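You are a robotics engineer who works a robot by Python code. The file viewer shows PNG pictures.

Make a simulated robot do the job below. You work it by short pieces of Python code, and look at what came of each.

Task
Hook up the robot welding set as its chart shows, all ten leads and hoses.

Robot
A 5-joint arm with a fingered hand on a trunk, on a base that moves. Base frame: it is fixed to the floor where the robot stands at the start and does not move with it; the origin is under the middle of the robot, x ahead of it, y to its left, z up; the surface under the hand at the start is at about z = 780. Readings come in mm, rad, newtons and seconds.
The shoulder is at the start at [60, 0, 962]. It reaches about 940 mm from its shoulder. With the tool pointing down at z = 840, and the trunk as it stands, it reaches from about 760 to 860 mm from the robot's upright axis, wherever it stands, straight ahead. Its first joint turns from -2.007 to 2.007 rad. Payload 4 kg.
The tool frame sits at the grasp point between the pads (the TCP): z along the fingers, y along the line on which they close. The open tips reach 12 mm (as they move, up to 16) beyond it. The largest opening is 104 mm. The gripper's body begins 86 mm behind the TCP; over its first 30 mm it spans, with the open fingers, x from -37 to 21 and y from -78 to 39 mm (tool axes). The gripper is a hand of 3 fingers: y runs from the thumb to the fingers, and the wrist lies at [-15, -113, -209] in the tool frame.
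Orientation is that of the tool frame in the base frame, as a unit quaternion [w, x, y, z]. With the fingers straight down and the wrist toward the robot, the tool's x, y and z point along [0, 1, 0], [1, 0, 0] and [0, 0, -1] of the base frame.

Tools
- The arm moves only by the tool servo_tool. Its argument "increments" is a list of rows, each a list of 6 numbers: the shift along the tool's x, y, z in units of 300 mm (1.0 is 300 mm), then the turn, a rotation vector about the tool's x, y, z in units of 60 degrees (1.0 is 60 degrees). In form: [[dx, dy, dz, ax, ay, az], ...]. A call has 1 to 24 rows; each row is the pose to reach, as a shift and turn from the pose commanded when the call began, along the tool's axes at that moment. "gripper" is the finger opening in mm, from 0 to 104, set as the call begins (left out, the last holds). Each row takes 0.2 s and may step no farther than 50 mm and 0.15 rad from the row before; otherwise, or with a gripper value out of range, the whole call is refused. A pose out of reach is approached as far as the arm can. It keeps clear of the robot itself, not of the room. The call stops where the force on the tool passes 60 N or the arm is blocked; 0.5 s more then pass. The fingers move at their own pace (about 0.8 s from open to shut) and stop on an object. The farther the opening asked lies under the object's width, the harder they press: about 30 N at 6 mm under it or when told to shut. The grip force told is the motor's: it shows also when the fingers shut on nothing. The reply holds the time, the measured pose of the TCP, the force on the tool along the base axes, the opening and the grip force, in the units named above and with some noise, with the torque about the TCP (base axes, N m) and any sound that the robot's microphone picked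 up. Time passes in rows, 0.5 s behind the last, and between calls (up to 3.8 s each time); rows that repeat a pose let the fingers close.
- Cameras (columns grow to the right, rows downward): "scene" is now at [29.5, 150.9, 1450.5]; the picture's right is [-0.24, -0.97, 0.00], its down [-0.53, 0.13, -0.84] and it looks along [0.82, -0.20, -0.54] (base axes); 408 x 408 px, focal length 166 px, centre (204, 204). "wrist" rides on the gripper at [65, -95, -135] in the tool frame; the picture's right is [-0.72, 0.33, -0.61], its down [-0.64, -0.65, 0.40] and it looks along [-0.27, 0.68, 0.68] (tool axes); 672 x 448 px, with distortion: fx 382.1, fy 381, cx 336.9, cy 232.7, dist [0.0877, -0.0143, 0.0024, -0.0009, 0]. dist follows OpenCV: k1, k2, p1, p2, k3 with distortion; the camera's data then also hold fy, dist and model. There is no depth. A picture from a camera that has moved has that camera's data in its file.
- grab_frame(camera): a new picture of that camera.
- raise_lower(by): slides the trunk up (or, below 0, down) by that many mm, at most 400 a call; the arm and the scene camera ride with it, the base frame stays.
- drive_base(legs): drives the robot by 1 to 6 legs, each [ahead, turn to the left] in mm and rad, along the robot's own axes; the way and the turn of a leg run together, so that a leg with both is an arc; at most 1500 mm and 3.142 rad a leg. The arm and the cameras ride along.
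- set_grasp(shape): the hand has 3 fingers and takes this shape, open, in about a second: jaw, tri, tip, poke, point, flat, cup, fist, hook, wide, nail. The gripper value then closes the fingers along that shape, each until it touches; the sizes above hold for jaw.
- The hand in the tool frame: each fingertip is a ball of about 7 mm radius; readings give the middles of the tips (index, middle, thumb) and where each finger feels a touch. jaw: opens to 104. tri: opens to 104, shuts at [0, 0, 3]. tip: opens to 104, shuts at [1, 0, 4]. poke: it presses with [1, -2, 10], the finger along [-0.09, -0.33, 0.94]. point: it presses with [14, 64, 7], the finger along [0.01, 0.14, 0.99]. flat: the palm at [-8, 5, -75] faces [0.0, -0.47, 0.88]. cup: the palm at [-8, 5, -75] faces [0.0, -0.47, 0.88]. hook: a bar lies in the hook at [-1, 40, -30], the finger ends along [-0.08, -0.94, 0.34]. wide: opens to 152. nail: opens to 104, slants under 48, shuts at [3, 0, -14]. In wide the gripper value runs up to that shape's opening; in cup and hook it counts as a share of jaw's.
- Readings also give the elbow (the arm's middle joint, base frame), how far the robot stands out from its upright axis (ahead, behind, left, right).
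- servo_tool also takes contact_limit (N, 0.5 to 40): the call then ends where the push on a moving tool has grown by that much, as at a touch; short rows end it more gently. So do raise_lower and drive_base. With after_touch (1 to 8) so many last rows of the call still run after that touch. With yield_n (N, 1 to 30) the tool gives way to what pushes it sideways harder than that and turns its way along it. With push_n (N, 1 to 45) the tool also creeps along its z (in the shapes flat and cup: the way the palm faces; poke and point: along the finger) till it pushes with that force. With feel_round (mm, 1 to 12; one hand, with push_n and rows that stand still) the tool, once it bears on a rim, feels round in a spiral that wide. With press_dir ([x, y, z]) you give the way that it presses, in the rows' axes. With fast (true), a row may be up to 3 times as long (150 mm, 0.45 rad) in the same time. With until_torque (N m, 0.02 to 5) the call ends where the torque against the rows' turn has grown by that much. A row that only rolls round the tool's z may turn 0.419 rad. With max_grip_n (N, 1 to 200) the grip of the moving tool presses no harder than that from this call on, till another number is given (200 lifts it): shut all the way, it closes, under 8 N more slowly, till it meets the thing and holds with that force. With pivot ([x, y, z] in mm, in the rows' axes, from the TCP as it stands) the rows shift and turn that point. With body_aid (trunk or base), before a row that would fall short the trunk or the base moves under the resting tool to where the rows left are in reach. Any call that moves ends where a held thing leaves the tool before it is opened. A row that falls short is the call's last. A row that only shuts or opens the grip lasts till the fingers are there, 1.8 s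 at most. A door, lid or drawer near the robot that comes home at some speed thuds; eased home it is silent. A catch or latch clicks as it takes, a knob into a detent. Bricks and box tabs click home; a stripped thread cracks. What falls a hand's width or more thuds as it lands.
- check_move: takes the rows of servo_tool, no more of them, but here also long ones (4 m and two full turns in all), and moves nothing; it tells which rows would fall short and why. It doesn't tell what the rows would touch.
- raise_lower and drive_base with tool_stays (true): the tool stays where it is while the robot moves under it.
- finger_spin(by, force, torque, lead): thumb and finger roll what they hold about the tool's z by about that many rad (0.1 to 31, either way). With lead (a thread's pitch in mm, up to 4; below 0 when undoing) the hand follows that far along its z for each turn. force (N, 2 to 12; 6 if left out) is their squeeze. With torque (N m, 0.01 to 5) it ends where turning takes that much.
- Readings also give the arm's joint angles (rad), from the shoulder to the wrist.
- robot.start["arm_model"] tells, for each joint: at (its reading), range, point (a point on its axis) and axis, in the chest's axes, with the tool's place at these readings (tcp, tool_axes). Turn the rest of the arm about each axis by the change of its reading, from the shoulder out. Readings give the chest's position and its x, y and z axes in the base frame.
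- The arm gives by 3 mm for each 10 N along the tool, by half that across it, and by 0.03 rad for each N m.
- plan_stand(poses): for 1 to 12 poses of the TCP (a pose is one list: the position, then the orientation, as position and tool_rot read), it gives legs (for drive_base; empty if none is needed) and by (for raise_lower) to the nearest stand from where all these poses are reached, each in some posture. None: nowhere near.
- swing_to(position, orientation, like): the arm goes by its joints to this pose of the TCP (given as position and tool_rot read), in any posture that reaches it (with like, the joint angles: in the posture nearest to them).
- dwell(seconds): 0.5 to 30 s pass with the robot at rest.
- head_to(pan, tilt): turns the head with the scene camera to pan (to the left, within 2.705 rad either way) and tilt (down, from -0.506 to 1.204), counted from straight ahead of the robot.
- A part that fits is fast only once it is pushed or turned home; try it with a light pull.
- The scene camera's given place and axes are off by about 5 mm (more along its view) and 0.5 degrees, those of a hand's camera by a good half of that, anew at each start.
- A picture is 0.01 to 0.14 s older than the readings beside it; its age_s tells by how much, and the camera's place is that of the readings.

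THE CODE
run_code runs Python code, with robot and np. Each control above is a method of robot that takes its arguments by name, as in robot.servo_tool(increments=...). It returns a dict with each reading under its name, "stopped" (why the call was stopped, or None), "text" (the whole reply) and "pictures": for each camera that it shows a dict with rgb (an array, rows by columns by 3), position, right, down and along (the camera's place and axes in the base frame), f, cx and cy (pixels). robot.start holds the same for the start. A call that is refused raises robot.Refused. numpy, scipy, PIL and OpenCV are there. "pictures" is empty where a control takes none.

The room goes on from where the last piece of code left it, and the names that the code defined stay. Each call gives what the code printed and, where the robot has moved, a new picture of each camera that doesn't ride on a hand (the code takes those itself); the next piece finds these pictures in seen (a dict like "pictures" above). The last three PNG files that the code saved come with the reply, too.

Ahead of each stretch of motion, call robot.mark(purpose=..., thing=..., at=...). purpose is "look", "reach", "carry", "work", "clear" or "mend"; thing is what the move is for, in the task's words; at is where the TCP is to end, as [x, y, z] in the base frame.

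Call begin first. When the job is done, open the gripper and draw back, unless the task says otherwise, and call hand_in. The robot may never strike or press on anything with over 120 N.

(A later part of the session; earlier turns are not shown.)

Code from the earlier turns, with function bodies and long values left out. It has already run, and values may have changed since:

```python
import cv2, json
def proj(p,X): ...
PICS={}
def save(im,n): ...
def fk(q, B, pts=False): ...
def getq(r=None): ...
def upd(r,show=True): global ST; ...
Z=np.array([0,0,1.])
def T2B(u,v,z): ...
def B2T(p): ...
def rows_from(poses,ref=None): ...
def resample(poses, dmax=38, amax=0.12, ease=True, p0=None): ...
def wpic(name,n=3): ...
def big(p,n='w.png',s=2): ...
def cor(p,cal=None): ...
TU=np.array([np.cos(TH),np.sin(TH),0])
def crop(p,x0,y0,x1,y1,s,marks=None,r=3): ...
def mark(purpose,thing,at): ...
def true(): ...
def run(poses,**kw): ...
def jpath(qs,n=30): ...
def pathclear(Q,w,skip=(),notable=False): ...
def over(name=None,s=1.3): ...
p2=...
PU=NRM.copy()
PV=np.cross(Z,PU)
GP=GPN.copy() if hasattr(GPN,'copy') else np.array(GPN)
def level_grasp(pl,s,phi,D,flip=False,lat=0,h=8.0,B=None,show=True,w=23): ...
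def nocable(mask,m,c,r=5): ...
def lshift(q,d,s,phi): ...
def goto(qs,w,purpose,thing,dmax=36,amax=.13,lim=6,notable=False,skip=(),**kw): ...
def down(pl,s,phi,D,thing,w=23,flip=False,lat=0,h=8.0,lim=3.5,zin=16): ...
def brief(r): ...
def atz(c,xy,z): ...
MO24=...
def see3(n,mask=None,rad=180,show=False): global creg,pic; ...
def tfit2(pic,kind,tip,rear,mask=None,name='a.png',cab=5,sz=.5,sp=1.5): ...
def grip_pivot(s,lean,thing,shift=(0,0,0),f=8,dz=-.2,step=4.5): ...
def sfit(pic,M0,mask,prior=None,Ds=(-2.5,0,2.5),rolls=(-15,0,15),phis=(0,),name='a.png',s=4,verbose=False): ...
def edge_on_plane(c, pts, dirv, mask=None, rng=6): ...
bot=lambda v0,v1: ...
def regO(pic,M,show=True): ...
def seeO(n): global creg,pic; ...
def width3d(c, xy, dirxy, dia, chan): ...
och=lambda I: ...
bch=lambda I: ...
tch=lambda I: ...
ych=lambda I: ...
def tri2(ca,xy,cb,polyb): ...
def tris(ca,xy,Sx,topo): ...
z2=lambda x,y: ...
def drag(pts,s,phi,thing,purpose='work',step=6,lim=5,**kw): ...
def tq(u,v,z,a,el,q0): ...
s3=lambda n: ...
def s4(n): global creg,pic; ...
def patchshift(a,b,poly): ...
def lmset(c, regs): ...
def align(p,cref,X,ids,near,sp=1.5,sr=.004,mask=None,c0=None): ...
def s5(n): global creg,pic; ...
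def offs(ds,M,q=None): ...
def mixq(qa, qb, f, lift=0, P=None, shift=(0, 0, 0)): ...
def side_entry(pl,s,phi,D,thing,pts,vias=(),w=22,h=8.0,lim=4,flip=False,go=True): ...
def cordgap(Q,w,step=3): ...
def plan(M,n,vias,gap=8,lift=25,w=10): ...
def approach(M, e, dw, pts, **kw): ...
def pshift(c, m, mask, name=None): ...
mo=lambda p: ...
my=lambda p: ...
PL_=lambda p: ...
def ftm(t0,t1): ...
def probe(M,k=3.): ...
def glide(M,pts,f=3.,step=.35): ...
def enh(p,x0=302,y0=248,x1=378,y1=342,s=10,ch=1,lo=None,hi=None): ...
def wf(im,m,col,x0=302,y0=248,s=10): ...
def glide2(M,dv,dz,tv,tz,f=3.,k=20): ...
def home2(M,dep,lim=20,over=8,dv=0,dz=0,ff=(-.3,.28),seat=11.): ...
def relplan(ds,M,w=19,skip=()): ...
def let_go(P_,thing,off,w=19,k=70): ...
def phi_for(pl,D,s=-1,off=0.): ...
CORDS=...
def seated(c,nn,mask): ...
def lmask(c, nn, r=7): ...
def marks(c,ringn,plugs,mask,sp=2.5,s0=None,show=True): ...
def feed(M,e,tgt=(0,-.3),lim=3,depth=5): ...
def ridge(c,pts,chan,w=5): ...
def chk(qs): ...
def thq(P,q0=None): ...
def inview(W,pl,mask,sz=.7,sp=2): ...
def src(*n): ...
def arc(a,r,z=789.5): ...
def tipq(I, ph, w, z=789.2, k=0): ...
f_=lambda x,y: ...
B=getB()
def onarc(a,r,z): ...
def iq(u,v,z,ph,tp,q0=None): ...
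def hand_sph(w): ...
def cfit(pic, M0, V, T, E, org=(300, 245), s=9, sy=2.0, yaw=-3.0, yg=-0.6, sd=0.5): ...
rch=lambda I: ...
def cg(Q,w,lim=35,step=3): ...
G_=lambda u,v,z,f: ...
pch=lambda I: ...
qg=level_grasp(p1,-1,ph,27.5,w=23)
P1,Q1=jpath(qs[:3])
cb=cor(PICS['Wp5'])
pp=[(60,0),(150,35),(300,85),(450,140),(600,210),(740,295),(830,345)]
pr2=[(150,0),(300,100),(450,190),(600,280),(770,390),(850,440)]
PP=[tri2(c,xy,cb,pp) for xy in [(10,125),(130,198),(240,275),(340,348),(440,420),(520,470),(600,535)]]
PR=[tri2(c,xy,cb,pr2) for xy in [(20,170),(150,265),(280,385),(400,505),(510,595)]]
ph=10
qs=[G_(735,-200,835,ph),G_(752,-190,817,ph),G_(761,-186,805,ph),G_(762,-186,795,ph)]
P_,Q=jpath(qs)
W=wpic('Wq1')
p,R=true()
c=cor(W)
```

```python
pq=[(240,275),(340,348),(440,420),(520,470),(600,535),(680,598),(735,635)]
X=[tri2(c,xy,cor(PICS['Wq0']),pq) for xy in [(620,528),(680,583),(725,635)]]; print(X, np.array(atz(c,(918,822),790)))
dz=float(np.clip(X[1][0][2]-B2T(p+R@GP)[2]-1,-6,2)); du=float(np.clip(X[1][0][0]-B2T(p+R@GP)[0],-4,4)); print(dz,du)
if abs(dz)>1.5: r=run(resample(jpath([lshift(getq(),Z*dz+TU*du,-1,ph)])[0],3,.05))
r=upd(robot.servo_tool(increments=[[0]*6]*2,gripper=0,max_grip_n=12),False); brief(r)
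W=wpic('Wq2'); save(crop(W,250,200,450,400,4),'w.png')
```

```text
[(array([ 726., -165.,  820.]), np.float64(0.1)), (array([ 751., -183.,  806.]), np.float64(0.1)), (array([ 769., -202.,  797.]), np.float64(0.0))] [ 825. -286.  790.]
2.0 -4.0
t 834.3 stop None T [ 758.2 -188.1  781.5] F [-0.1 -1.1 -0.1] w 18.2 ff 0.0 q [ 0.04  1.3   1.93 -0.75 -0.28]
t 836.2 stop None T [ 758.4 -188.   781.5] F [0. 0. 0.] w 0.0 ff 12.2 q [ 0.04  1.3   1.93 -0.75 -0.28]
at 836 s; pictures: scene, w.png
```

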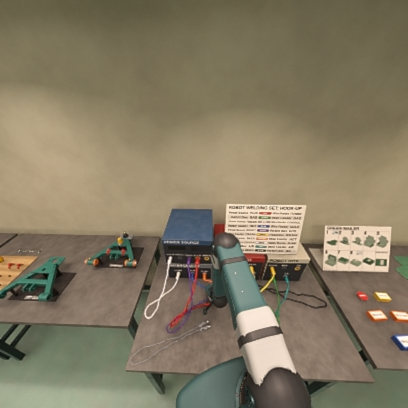

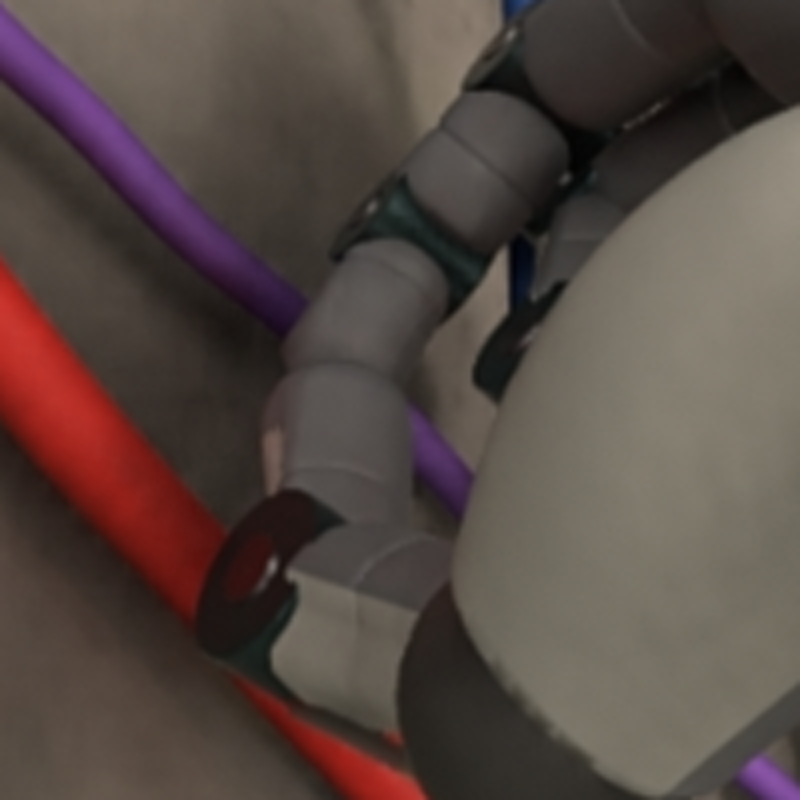

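```python
c=cor(W); c3=cor(PICS['Wp3'])
print([width3d(c3,xy,d_,5.3,pch) for xy,d_ in [((600,567),(.85,.5)),((625,582),(.85,.5))]], B2T(c3['position']).round())
print([width3d(c,xy,d_,5.3,pch) for xy,d_ in [((550,470),(.7,.7)),((590,515),(.7,.7)),((625,540),(.8,.6)),((720,632),(.7,.7))]])
c1=cor(PICS['Wq1']); print([width3d(c1,xy,d_,5.3,pch) for xy,d_ in [((550,470),(.7,.7)),((620,528),(.8,.6)),((680,583),(.7,.7)),((715,622),(.7,.7))]])
print([np.array(atz(c1,(680,583),z)).tolist() for z in (783,790,796)])
```

```text
[(array([764., -96., 803.]), np.float64(12.1)), (array([ 764., -102.,  802.]), np.float64(12.0))] [668. -85. 947.]
[(array([ 741., -146.,  790.]), np.float64(12.7)), (array([ 747., -158.,  790.]), np.float64(12.3)), (array([ 753., -167.,  789.]), np.float64(11.9)), (array([ 774., -200.,  786.]), np.float64(10.7))]
[(array([ 749., -151.,  787.]), np.float64(12.4)), (array([ 765., -170.,  784.]), np.float64(11.3)), (array([ 773., -188.,  787.]), np.float64(11.0)), (array([ 781., -202.,  786.]), np.float64(10.6))]
[[777.0, -189.0, 783.0], [769.0, -187.0, 790.0], [763.0, -186.0, 796.0]]
at 836 s; pictures: none, as the robot has not moved
```

```python
mark('mend','purple lead, cord near its second plug',T2B(769,-188,773))
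r=run(resample(jpath([G_(768,-186,797,ph)])[0],5,.05)+[fk(G_(768,-186,797,ph),B)],gripper=17,max_grip_n=200)
r=run(resample(jpath([G_(768,-186,785.5,ph)])[0],2.5,.05),contact_limit=4)
W=wpic('Wq3'); big(W,'w.png',2); c=cor(W); p,R=true(); print(B2T(p+R@GP))
```

```text
t 837.5 stop None T [ 769.  -190.6  783.1] F [-0.1 -0.7 -0.4] w 17.1 ff 0.0 q [ 0.06  1.29  1.9  -0.71 -0.29]
t 839.3 stop stopped in row 6: the force on the tool changed by as much a T [ 769.8 -190.8  777.2] F [ 0.4 -0.1  1.3] w 17.2 ff 0.0 q [ 0.06  1.31  1.88 -0.7  -0.29]
[ 767.293 -186.461  791.092]
at 839 s; pictures: scene, w.png
```

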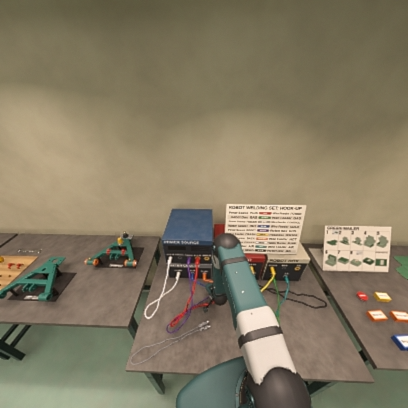

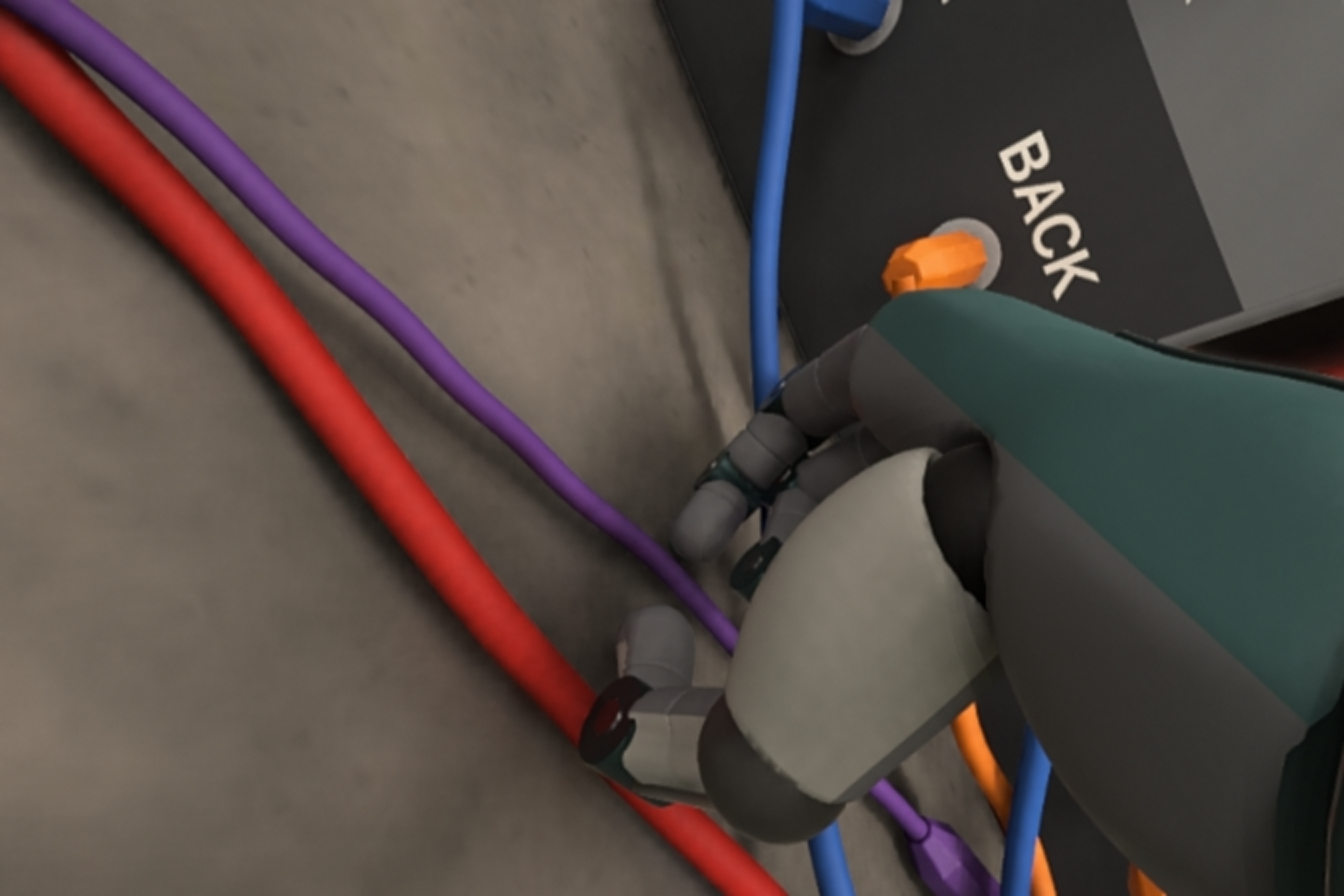

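```python
print([width3d(c,xy,d_,5.3,pch) for xy,d_ in [((620,528),(.8,.6)),((680,583),(.7,.7)),((715,622),(.7,.7))]])
R0=true()[1]; r=upd(robot.servo_tool(increments=[[0]*6]*3,gripper=0,max_grip_n=12,push_n=4,press_dir=[float(x) for x in R0.T@-Z]),False); brief(r)
mark('carry','purple lead, second plug, out from under the hoses',T2B(640,-230,790))
r=run(resample(jpath([G_(762,-186,800,ph),G_(745,-184,815,ph)])[0],7,.05))
W=wpic('Wq4'); big(W,'w.png',2); c=cor(W); p,R=true(); print(B2T(p+R@GP))
print([width3d(c,xy,d_,5.3,pch) for xy,d_ in [((590,520),(.7,.7)),((625,555),(.7,.7))]])
```

```text
[(array([ 764., -168.,  784.]), np.float64(11.8)), (array([ 773., -186.,  786.]), np.float64(11.4)), (array([ 783., -200.,  783.]), np.float64(10.8))]
t 841.2 stop None T [ 770.5 -191.2  776.7] F [ 0.2 -0.2  2.2] w 0.0 ff 12.0 q [ 0.06  1.31  1.88 -0.71 -0.29]
t 843.1 stop None T [ 748.7 -188.9  798.4] F [-0.8 -0.4 -0.2] w 0.0 ff 12.0 q [ 0.04  1.25  2.   -0.77 -0.28]
[ 748.157 -185.115  811.497]
[(array([ 692., -158.,  853.]), np.float64(20.2)), (array([ 709., -166.,  840.]), np.float64(16.6))]
at 843 s; pictures: scene, w.png
```

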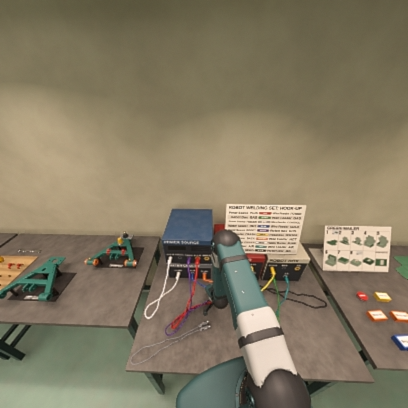

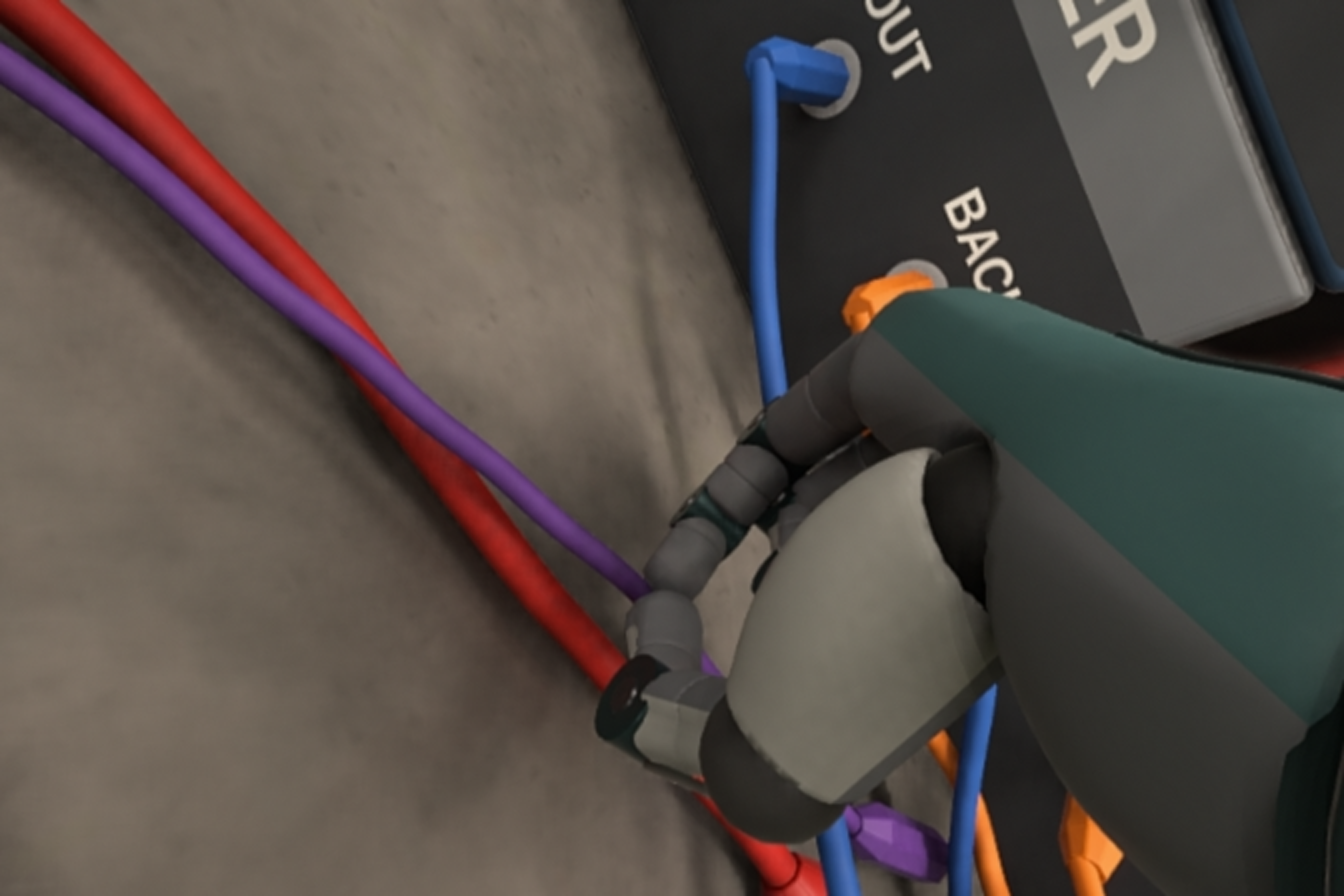

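```python
qs=[G_(715,-175,848,8),G_(680,-180,895,4),G_(655,-220,922,0),G_(635,-272,922,-3)]
P_,Q=jpath(qs); print(pathclear(Q,5),cg(Q,5),Q.max(0).round(2)); Pr=resample(P_,13,.08); print(len(Pr))
r=run(Pr)
W=wpic('Wq5'); big(W,'w.png',2); S=over('Sx11')
```

```text
[('table', 23.3, (0, 0)), ('WC_BACK', 52.7, (6, 0)), ('WF_COLD', 74.0, (20, 0))] {'blue': ((1.2, 19), 0), 'redA': ((14.6, 0), 0)} [ 0.26  1.25  2.55 -0.77  0.09]
19
t 847.5 stop None T [ 632.8 -272.5  907.6] F [-0.5  0.5 -0.2] w 0.0 ff 11.9 q [ 0.25  0.93  2.56 -0.99  0.08]
at 848 s; pictures: scene, w.png, o2.png
```

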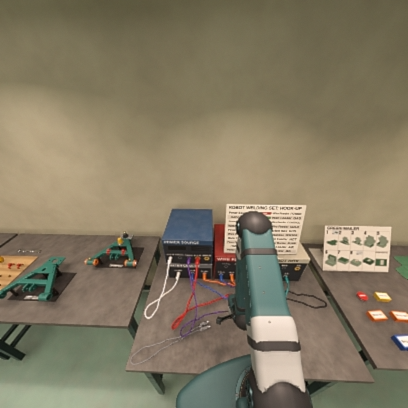

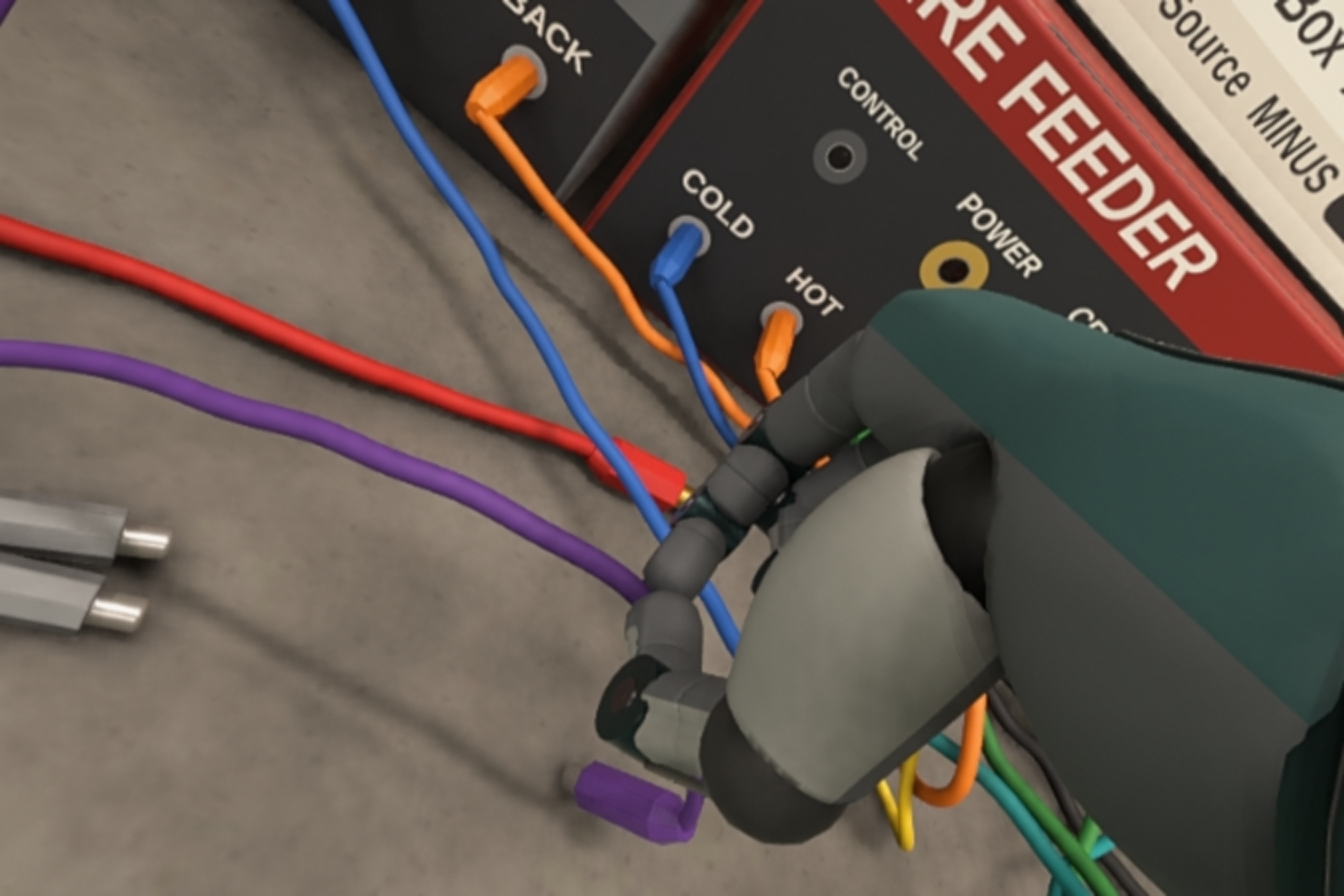

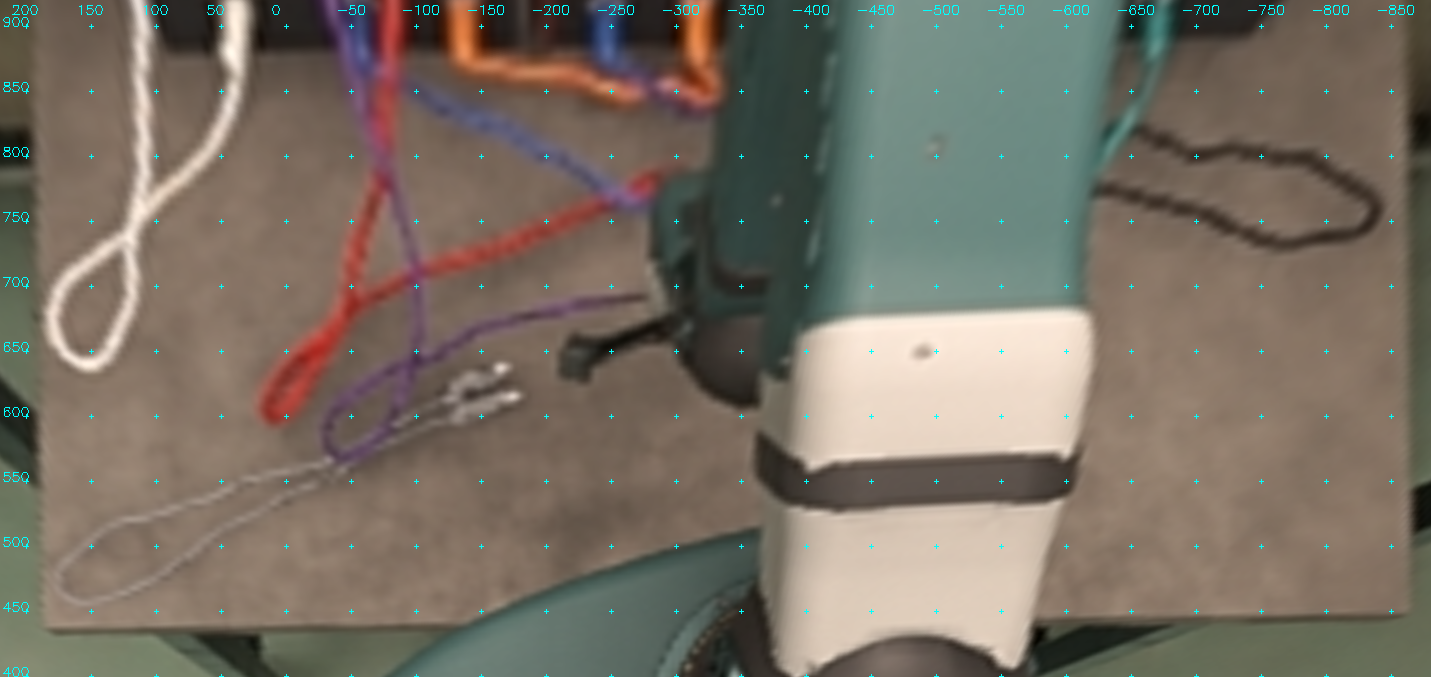

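```python
c=cor(W); tp_=np.array(atz(c,(568,775),783)); print(tp_)
for z in (815,825,835,842): t_=np.array(atz(c,(683,835),z)); print(t_,np.linalg.norm(t_-tp_).round())
p,R=true(); print(B2T(p+R@GP))
```

```text
[ 641. -321.  783.]
[ 633. -355.  815.] 47.0
[ 629. -349.  825.] 52.0
[ 625. -343.  835.] 59.0
[ 622. -339.  842.] 65.0
[ 634.847 -271.162  922.883]
at 848 s; pictures: none, as the robot has not moved
```

```python
qs=[G_(638,-225,926,-3),G_(640,-188,912,-3),G_(640,-168,870,-4),G_(640,-160,820,-5)]
P_,Q=jpath(qs); print(pathclear(Q,5),cg(Q,5),Q.max(0).round(2)); Pr=resample(P_,12,.08); print(len(Pr)); print(robot.check_move(increments=rows_from(Pr,true()))['text'][:100])
r=run(Pr)
W=wpic('Wq6'); big(W,'w.png',2); S=over('Sx12')
```

```text
[('table', 30.7, (0, 120)), ('WC_BACK', 148.3, (6, 120)), ('WF_COLD', 164.9, (36, 120))] {} [ 0.25  1.27  2.56 -0.94  0.14]
17
every row is in reach
fingertips at the last pose, as now bent (base frame): [[660.0, 23.0, 818.0], 
t 851.7 stop None T [ 641.  -160.9  804.1] F [-0.4 -0.4 -0.5] w 0.0 ff 12.4 q [-0.06  1.27  2.24 -1.03  0.15]
at 852 s; pictures: scene, w.png, o2.png
```

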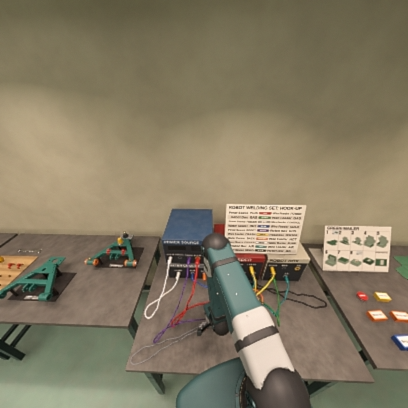

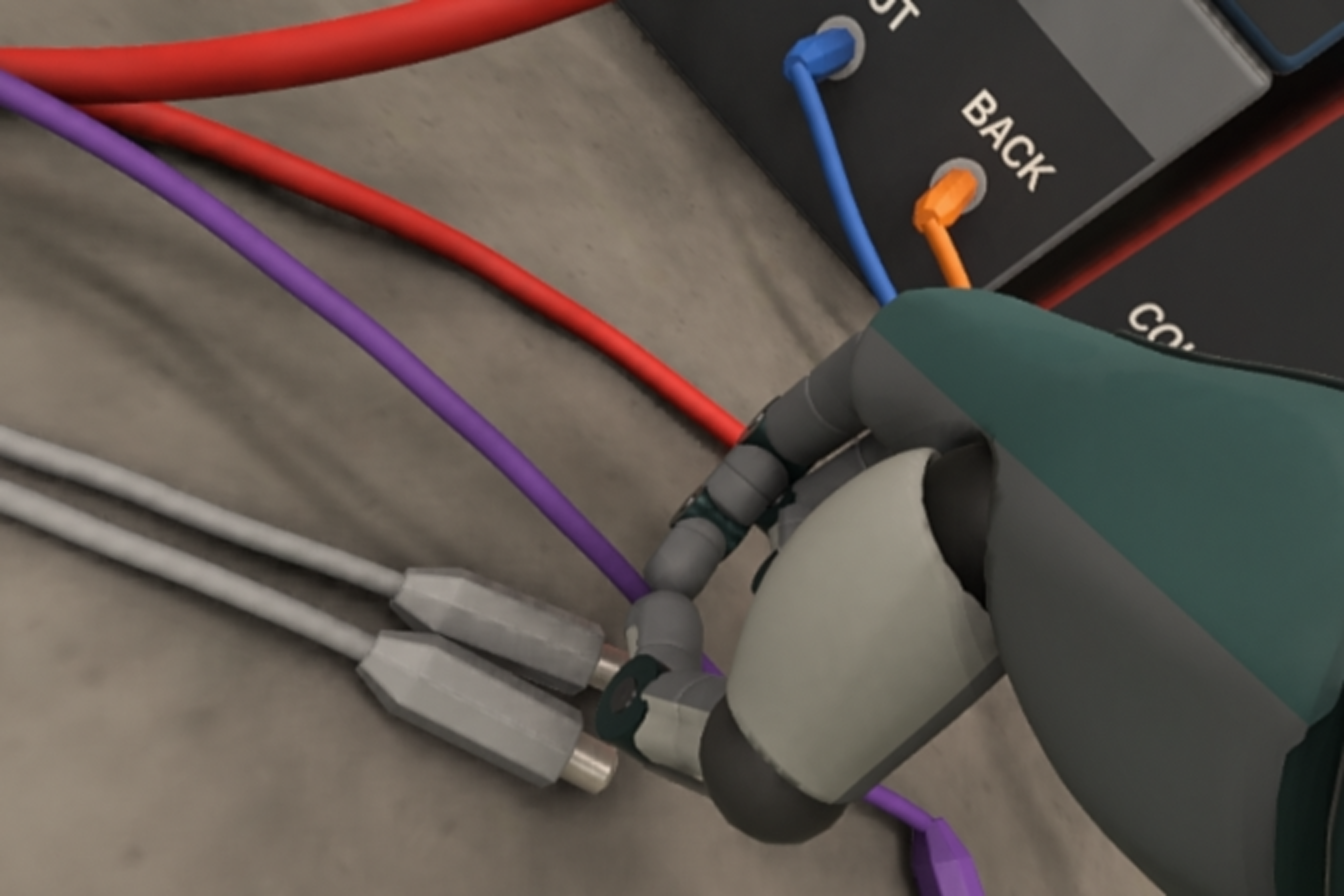

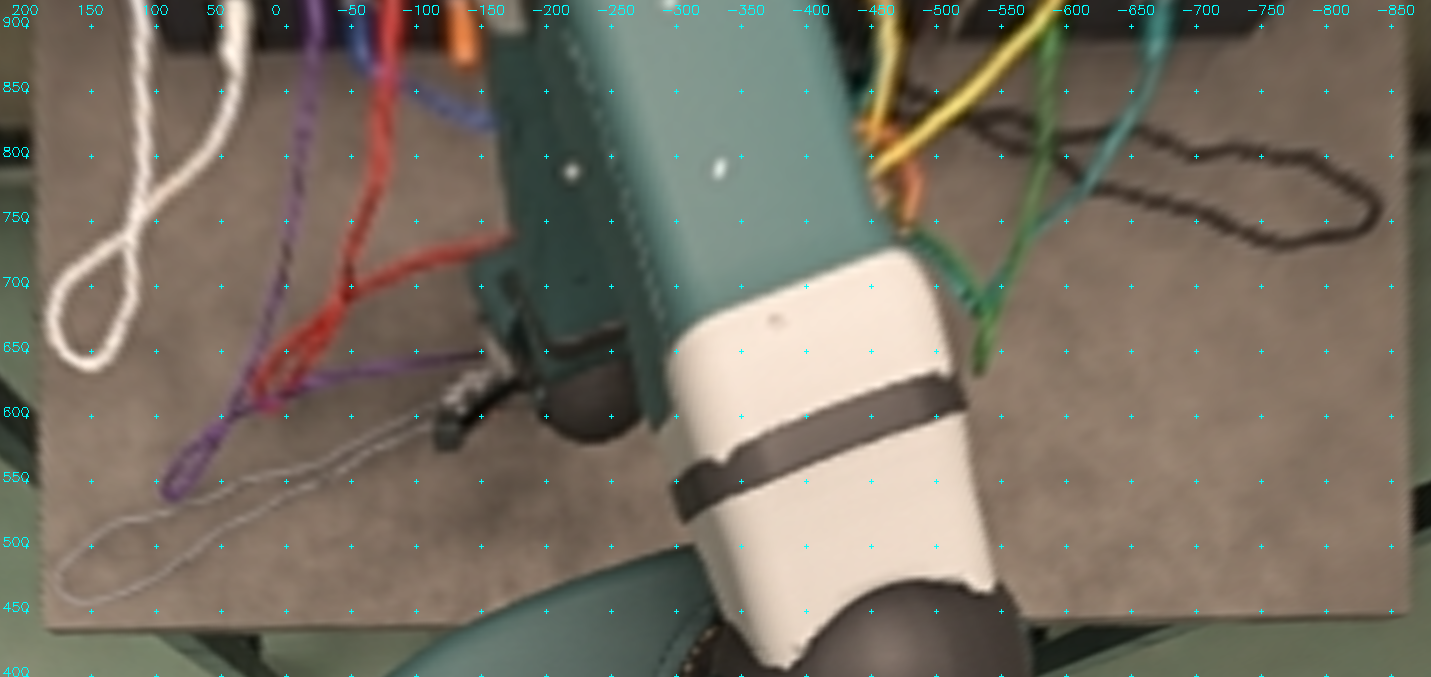

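```python
c=cor(W); t0=np.array(atz(c,(930,826),788)); t1=np.array(atz(c,(951,893),788)); print(t0,t1,np.degrees(np.arctan2(*(t1-t0)[1::-1])))
print([width3d(c,xy,d_,5.3,pch) for xy,d_ in [((895,803),(.85,.5))]], width3d(c,(945,872),(.3,1),16.3,pch))
```

```text
[ 674. -265.  788.] [ 663. -278.  788.] -130.2363583092738
[(array([ 663., -246.,  797.]), np.float64(10.3))] (array([ 725., -334.,  723.]), np.float64(21.3))
at 852 s; pictures: none, as the robot has not moved
```

```python
qs=[G_(622,-150,821,-11),G_(603,-135,821,-16)]
P_,Q=jpath(qs); Pr=resample(P_,9,.06); print(len(Pr)); print(robot.check_move(increments=rows_from(Pr,true()))['text'][:100])
r=run(Pr)
W=wpic('Wq7'); big(W,'w.png',2); S=over('Sx13')
```

```text
7
every row is in reach
fingertips at the last pose, as now bent (base frame): [[618.0, 38.0, 819.0], 
t 853.6 stop None T [ 603.5 -131.8  804.5] F [ 0.7  0.5 -0.1] w 0.0 ff 11.3 q [-0.16  1.34  2.29 -1.18  0.45]
at 854 s; pictures: scene, w.png, o2.png
```

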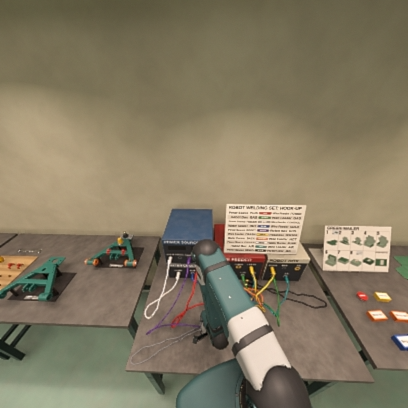

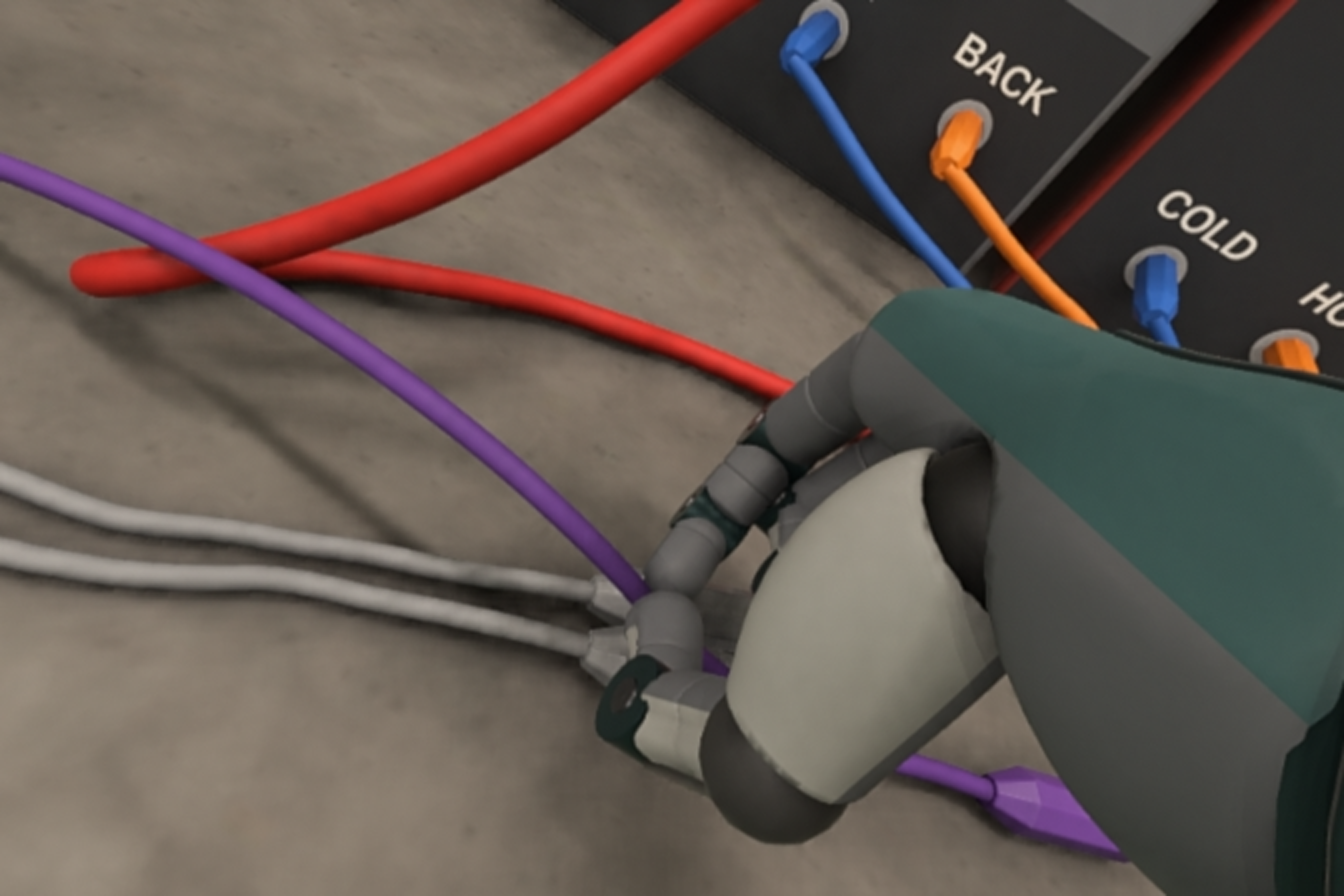

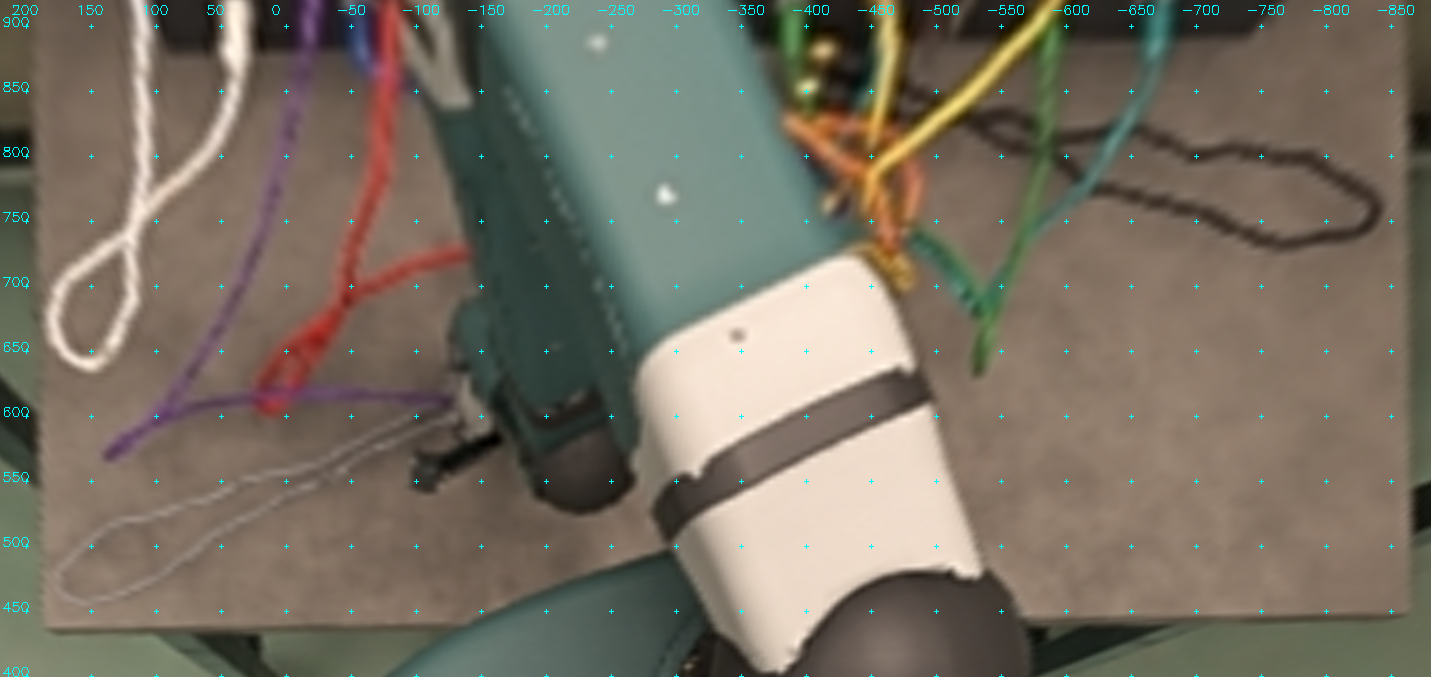

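```python
r=upd(robot.servo_tool(increments=[[0]*6]*2,gripper=23,max_grip_n=200),False); brief(r)
qs=[G_(606,-150,848,-12),G_(620,-230,868,0),G_(628,-300,862,6)]
r=goto(qs,23,'reach','purple lead, second plug',dmax=26)
W=wpic('Wq8'); big(W,'w.png',2); S=over('Sx14')
```

```text
t 855.0 stop None T [ 603.5 -131.6  804.5] F [0.  0.1 0.5] w 23.1 ff 0.1 q [-0.16  1.34  2.29 -1.18  0.45]
path [('table', 29.3, (0, 0)), ('WF_HOT', 163.3, (4, 90)), ('WF_COLD', 166.3, (6, 82))]
t 855.6 stop None T [ 603.8 -136.9  816.9] F [-0.2  0.6 -0.8] w 23.1 ff 0.0 q [-0.15  1.29  2.33 -1.16  0.41]
    out of reach, approached as far as the arm can: row 2 (row 2: the arm can't take that pose from this posture; short by 22.0 mm and 0.07 rad)
at 856 s; pictures: scene, w.png, o2.png
```

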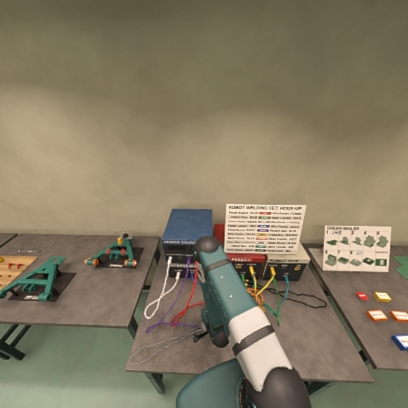

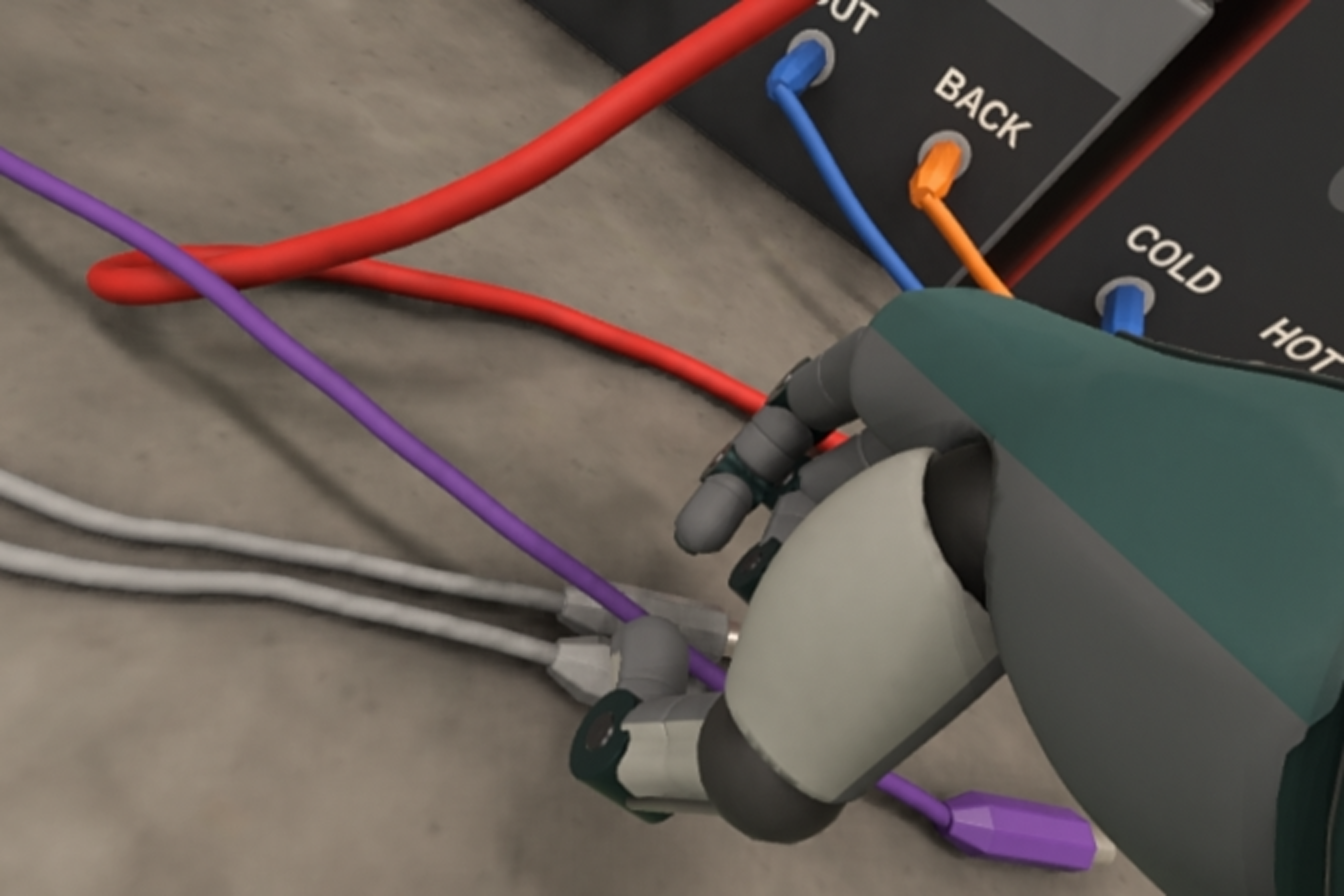

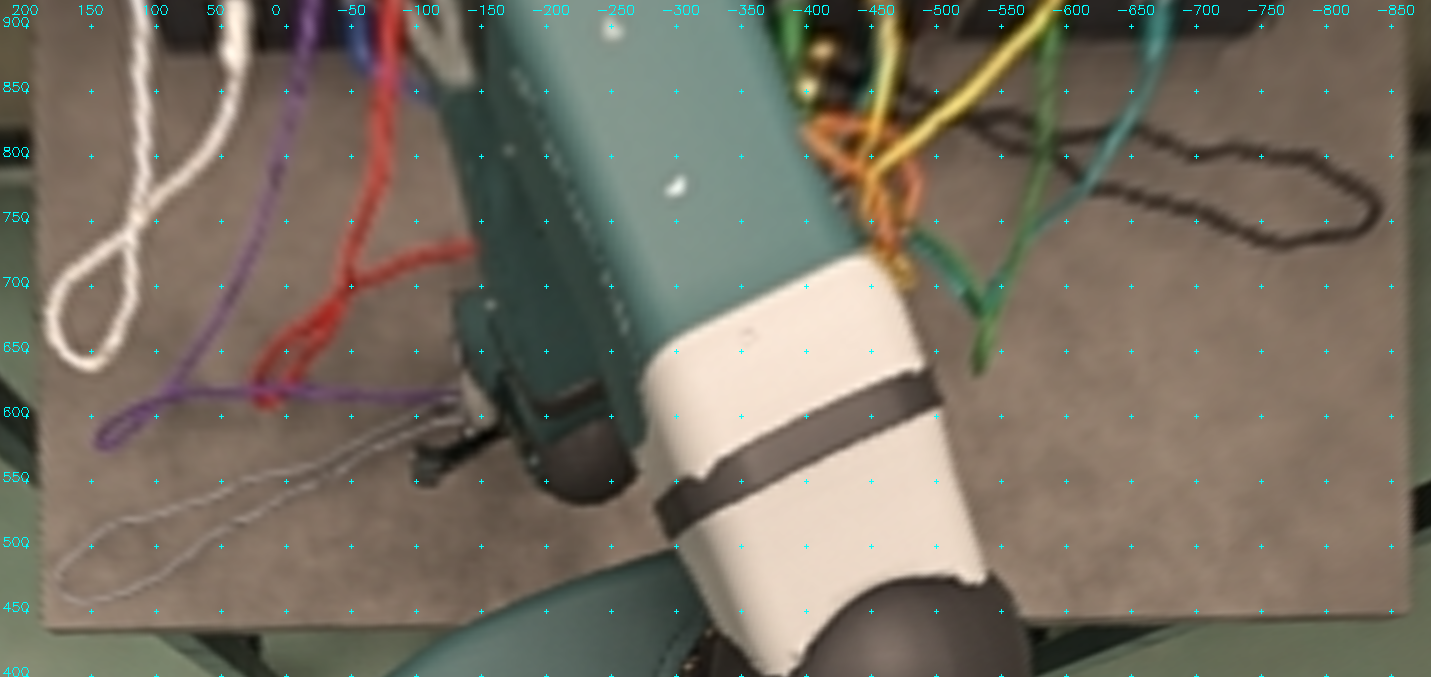

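```python
p2=tfit2(W,'ctl',(1114,852),(948,815),mask=MO24); ph=phi_for(p2,26.5); print(ph)
qg=level_grasp(p2,-1,ph,26.5,w=24); qs=[G_(628,-160,834,-8),G_(632,-215,832,(ph-8)/2),lshift(qg,Z*18,-1,ph)]
P_,Q=jpath(qs); Pr=resample(P_,18,.1); print(robot.check_move(increments=rows_from(Pr,true()))['text'][:100],cg(Q,24))
```

```text
numpy/_core/fromnumeric.py:3860: RuntimeWarning: Mean of empty slice.
  return _methods._mean(a, axis=axis, dtype=dtype,
numpy/_core/_methods.py:144: RuntimeWarning: invalid value encountered in scalar divide
  ret = ret.dtype.type(ret / rcount)
Traceback (most recent call last):
  File "code527", line 1, in <module>
    p2=tfit2(W,'ctl',(1114,852),(948,815),mask=MO24); ph=phi_for(p2,26.5); print(ph)
  File "code270", line 4, in tfit2
    m,cost=pfit(c,m,nocable(mask,m,c,cab),prior=ontab(sz,sp),its=(1.4,1,0,0,0,0),name=name,s=3,show=False); print(round(cost,2),desc(m)); return m
           ~~~~^^^^^^^^^^^^^^^^^^^^^^^^^^^^^^^^^^^^^^^^^^^^^^^^^^^^^^^^^^^^^^^^^^^^^^^^^^^^^^^^^^^^^^^^^^^
ValueError: need at least one array to stack
at 856 s; pictures: none, as the robot has not moved
```

```python
mk_=np.zeros((448,672),np.uint8); cv2.fillPoly(mk_,[np.array([(455,380),(520,380),(540,405),(552,420),(565,440),(560,447),(455,447)])],1)
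p2=tfit2(W,'ctl',(1114,852),(948,815),mask=mk_); ph=phi_for(p2,26.5); print(ph)
qg=level_grasp(p2,-1,ph,26.5,w=24); qs=[G_(628,-160,834,-8),G_(632,-215,832,(ph-8)/2),lshift(qg,Z*18,-1,ph)]
P_,Q=jpath(qs); Pr=resample(P_,18,.1); print(robot.check_move(increments=rows_from(Pr,true()))['text'][:100],cg(Q,24))
```

```text
0.26 mid [ 636.8 -264.1  788.2] ang -63.3 pitch 0.8 tip [ 651. -292.  789.] tail [ 625. -241.  788.]
15.677440153595457
phi 15.677440153595457 e 0.0 off 0.0 q [ 0.17  1.4   2.23 -1.18 -0.44] own (2.6, 24) [('WF_COLD', 160.3, 6), ('WF_HOT', 170.7, 21)]
every row is in reach
fingertips at the last pose, as now bent (base frame): [[696.0, -64.0, 808.0], {}
at 856 s; pictures: scene, a.png
```

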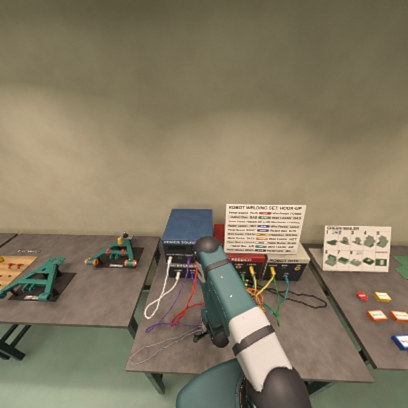

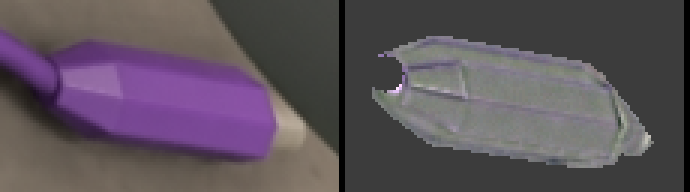

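```python
mark('reach','purple lead, second plug',fk(qg,B)[0]); r=run(Pr,gripper=24)
W=wpic('Wq9'); p2=inview(W,p2,nocable(MO24,p2,cor(W),5),sz=.5,sp=1.2); ph=phi_for(p2,26)
qg=down(p2,-1,ph,26,'purple lead, second plug',w=24,zin=10)
W=wpic('Wq10'); big(W,'w.png',2); p2b=inview(W,p2,nocable(MO24,p2,cor(W),5))
```

```text
t 858.6 stop None T [ 638.8 -265.6  797.1] F [ 0.2 -0.6  0.6] w 23.1 ff 0.1 q [ 0.17  1.33  2.29 -1.17 -0.44]
0.19 mid [ 634.3 -262.2  787.6] ang -63.8 pitch -0.2 tip [ 648. -290.  788.] tail [ 623. -239.  788.] D 22.0 axis [ 8.3 -1.7  7.3] yaw -0.3
phi 15.083363767909775 e 0.0 off 0.0 q [ 0.16  1.4   2.24 -1.18 -0.42] own (2.6, 24) [('WF_COLD', 162.3, 6), ('WF_HOT', 172.8, 21)]
path [('table', 5.3, (0, 60)), ('WF_COLD', 157.5, (6, 0)), ('WF_HOT', 168.5, (19, 0))]
own (2.5, 24)
t 860.7 stop stopped in row 6: the force on the tool changed by as much a T [ 636.1 -262.7  774.8] F [ 0.5 -0.1  1. ] w 24.2 ff 0.2 q [ 0.16  1.4   2.23 -1.18 -0.42]
    touch: [[5.7, 15.4, -7.2], -, -]
left [-2.1 -0.3 -0.6]
0.31 mid [ 633.7 -260.7  788.2] ang -61.1 pitch -2.7 tip [ 649. -288.  787.] tail [ 621. -238.  789.] D 23.7 axis [  2.2  -2.7 -13.7] yaw 2.4
at 861 s; pictures: scene, w.png, a.png
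```

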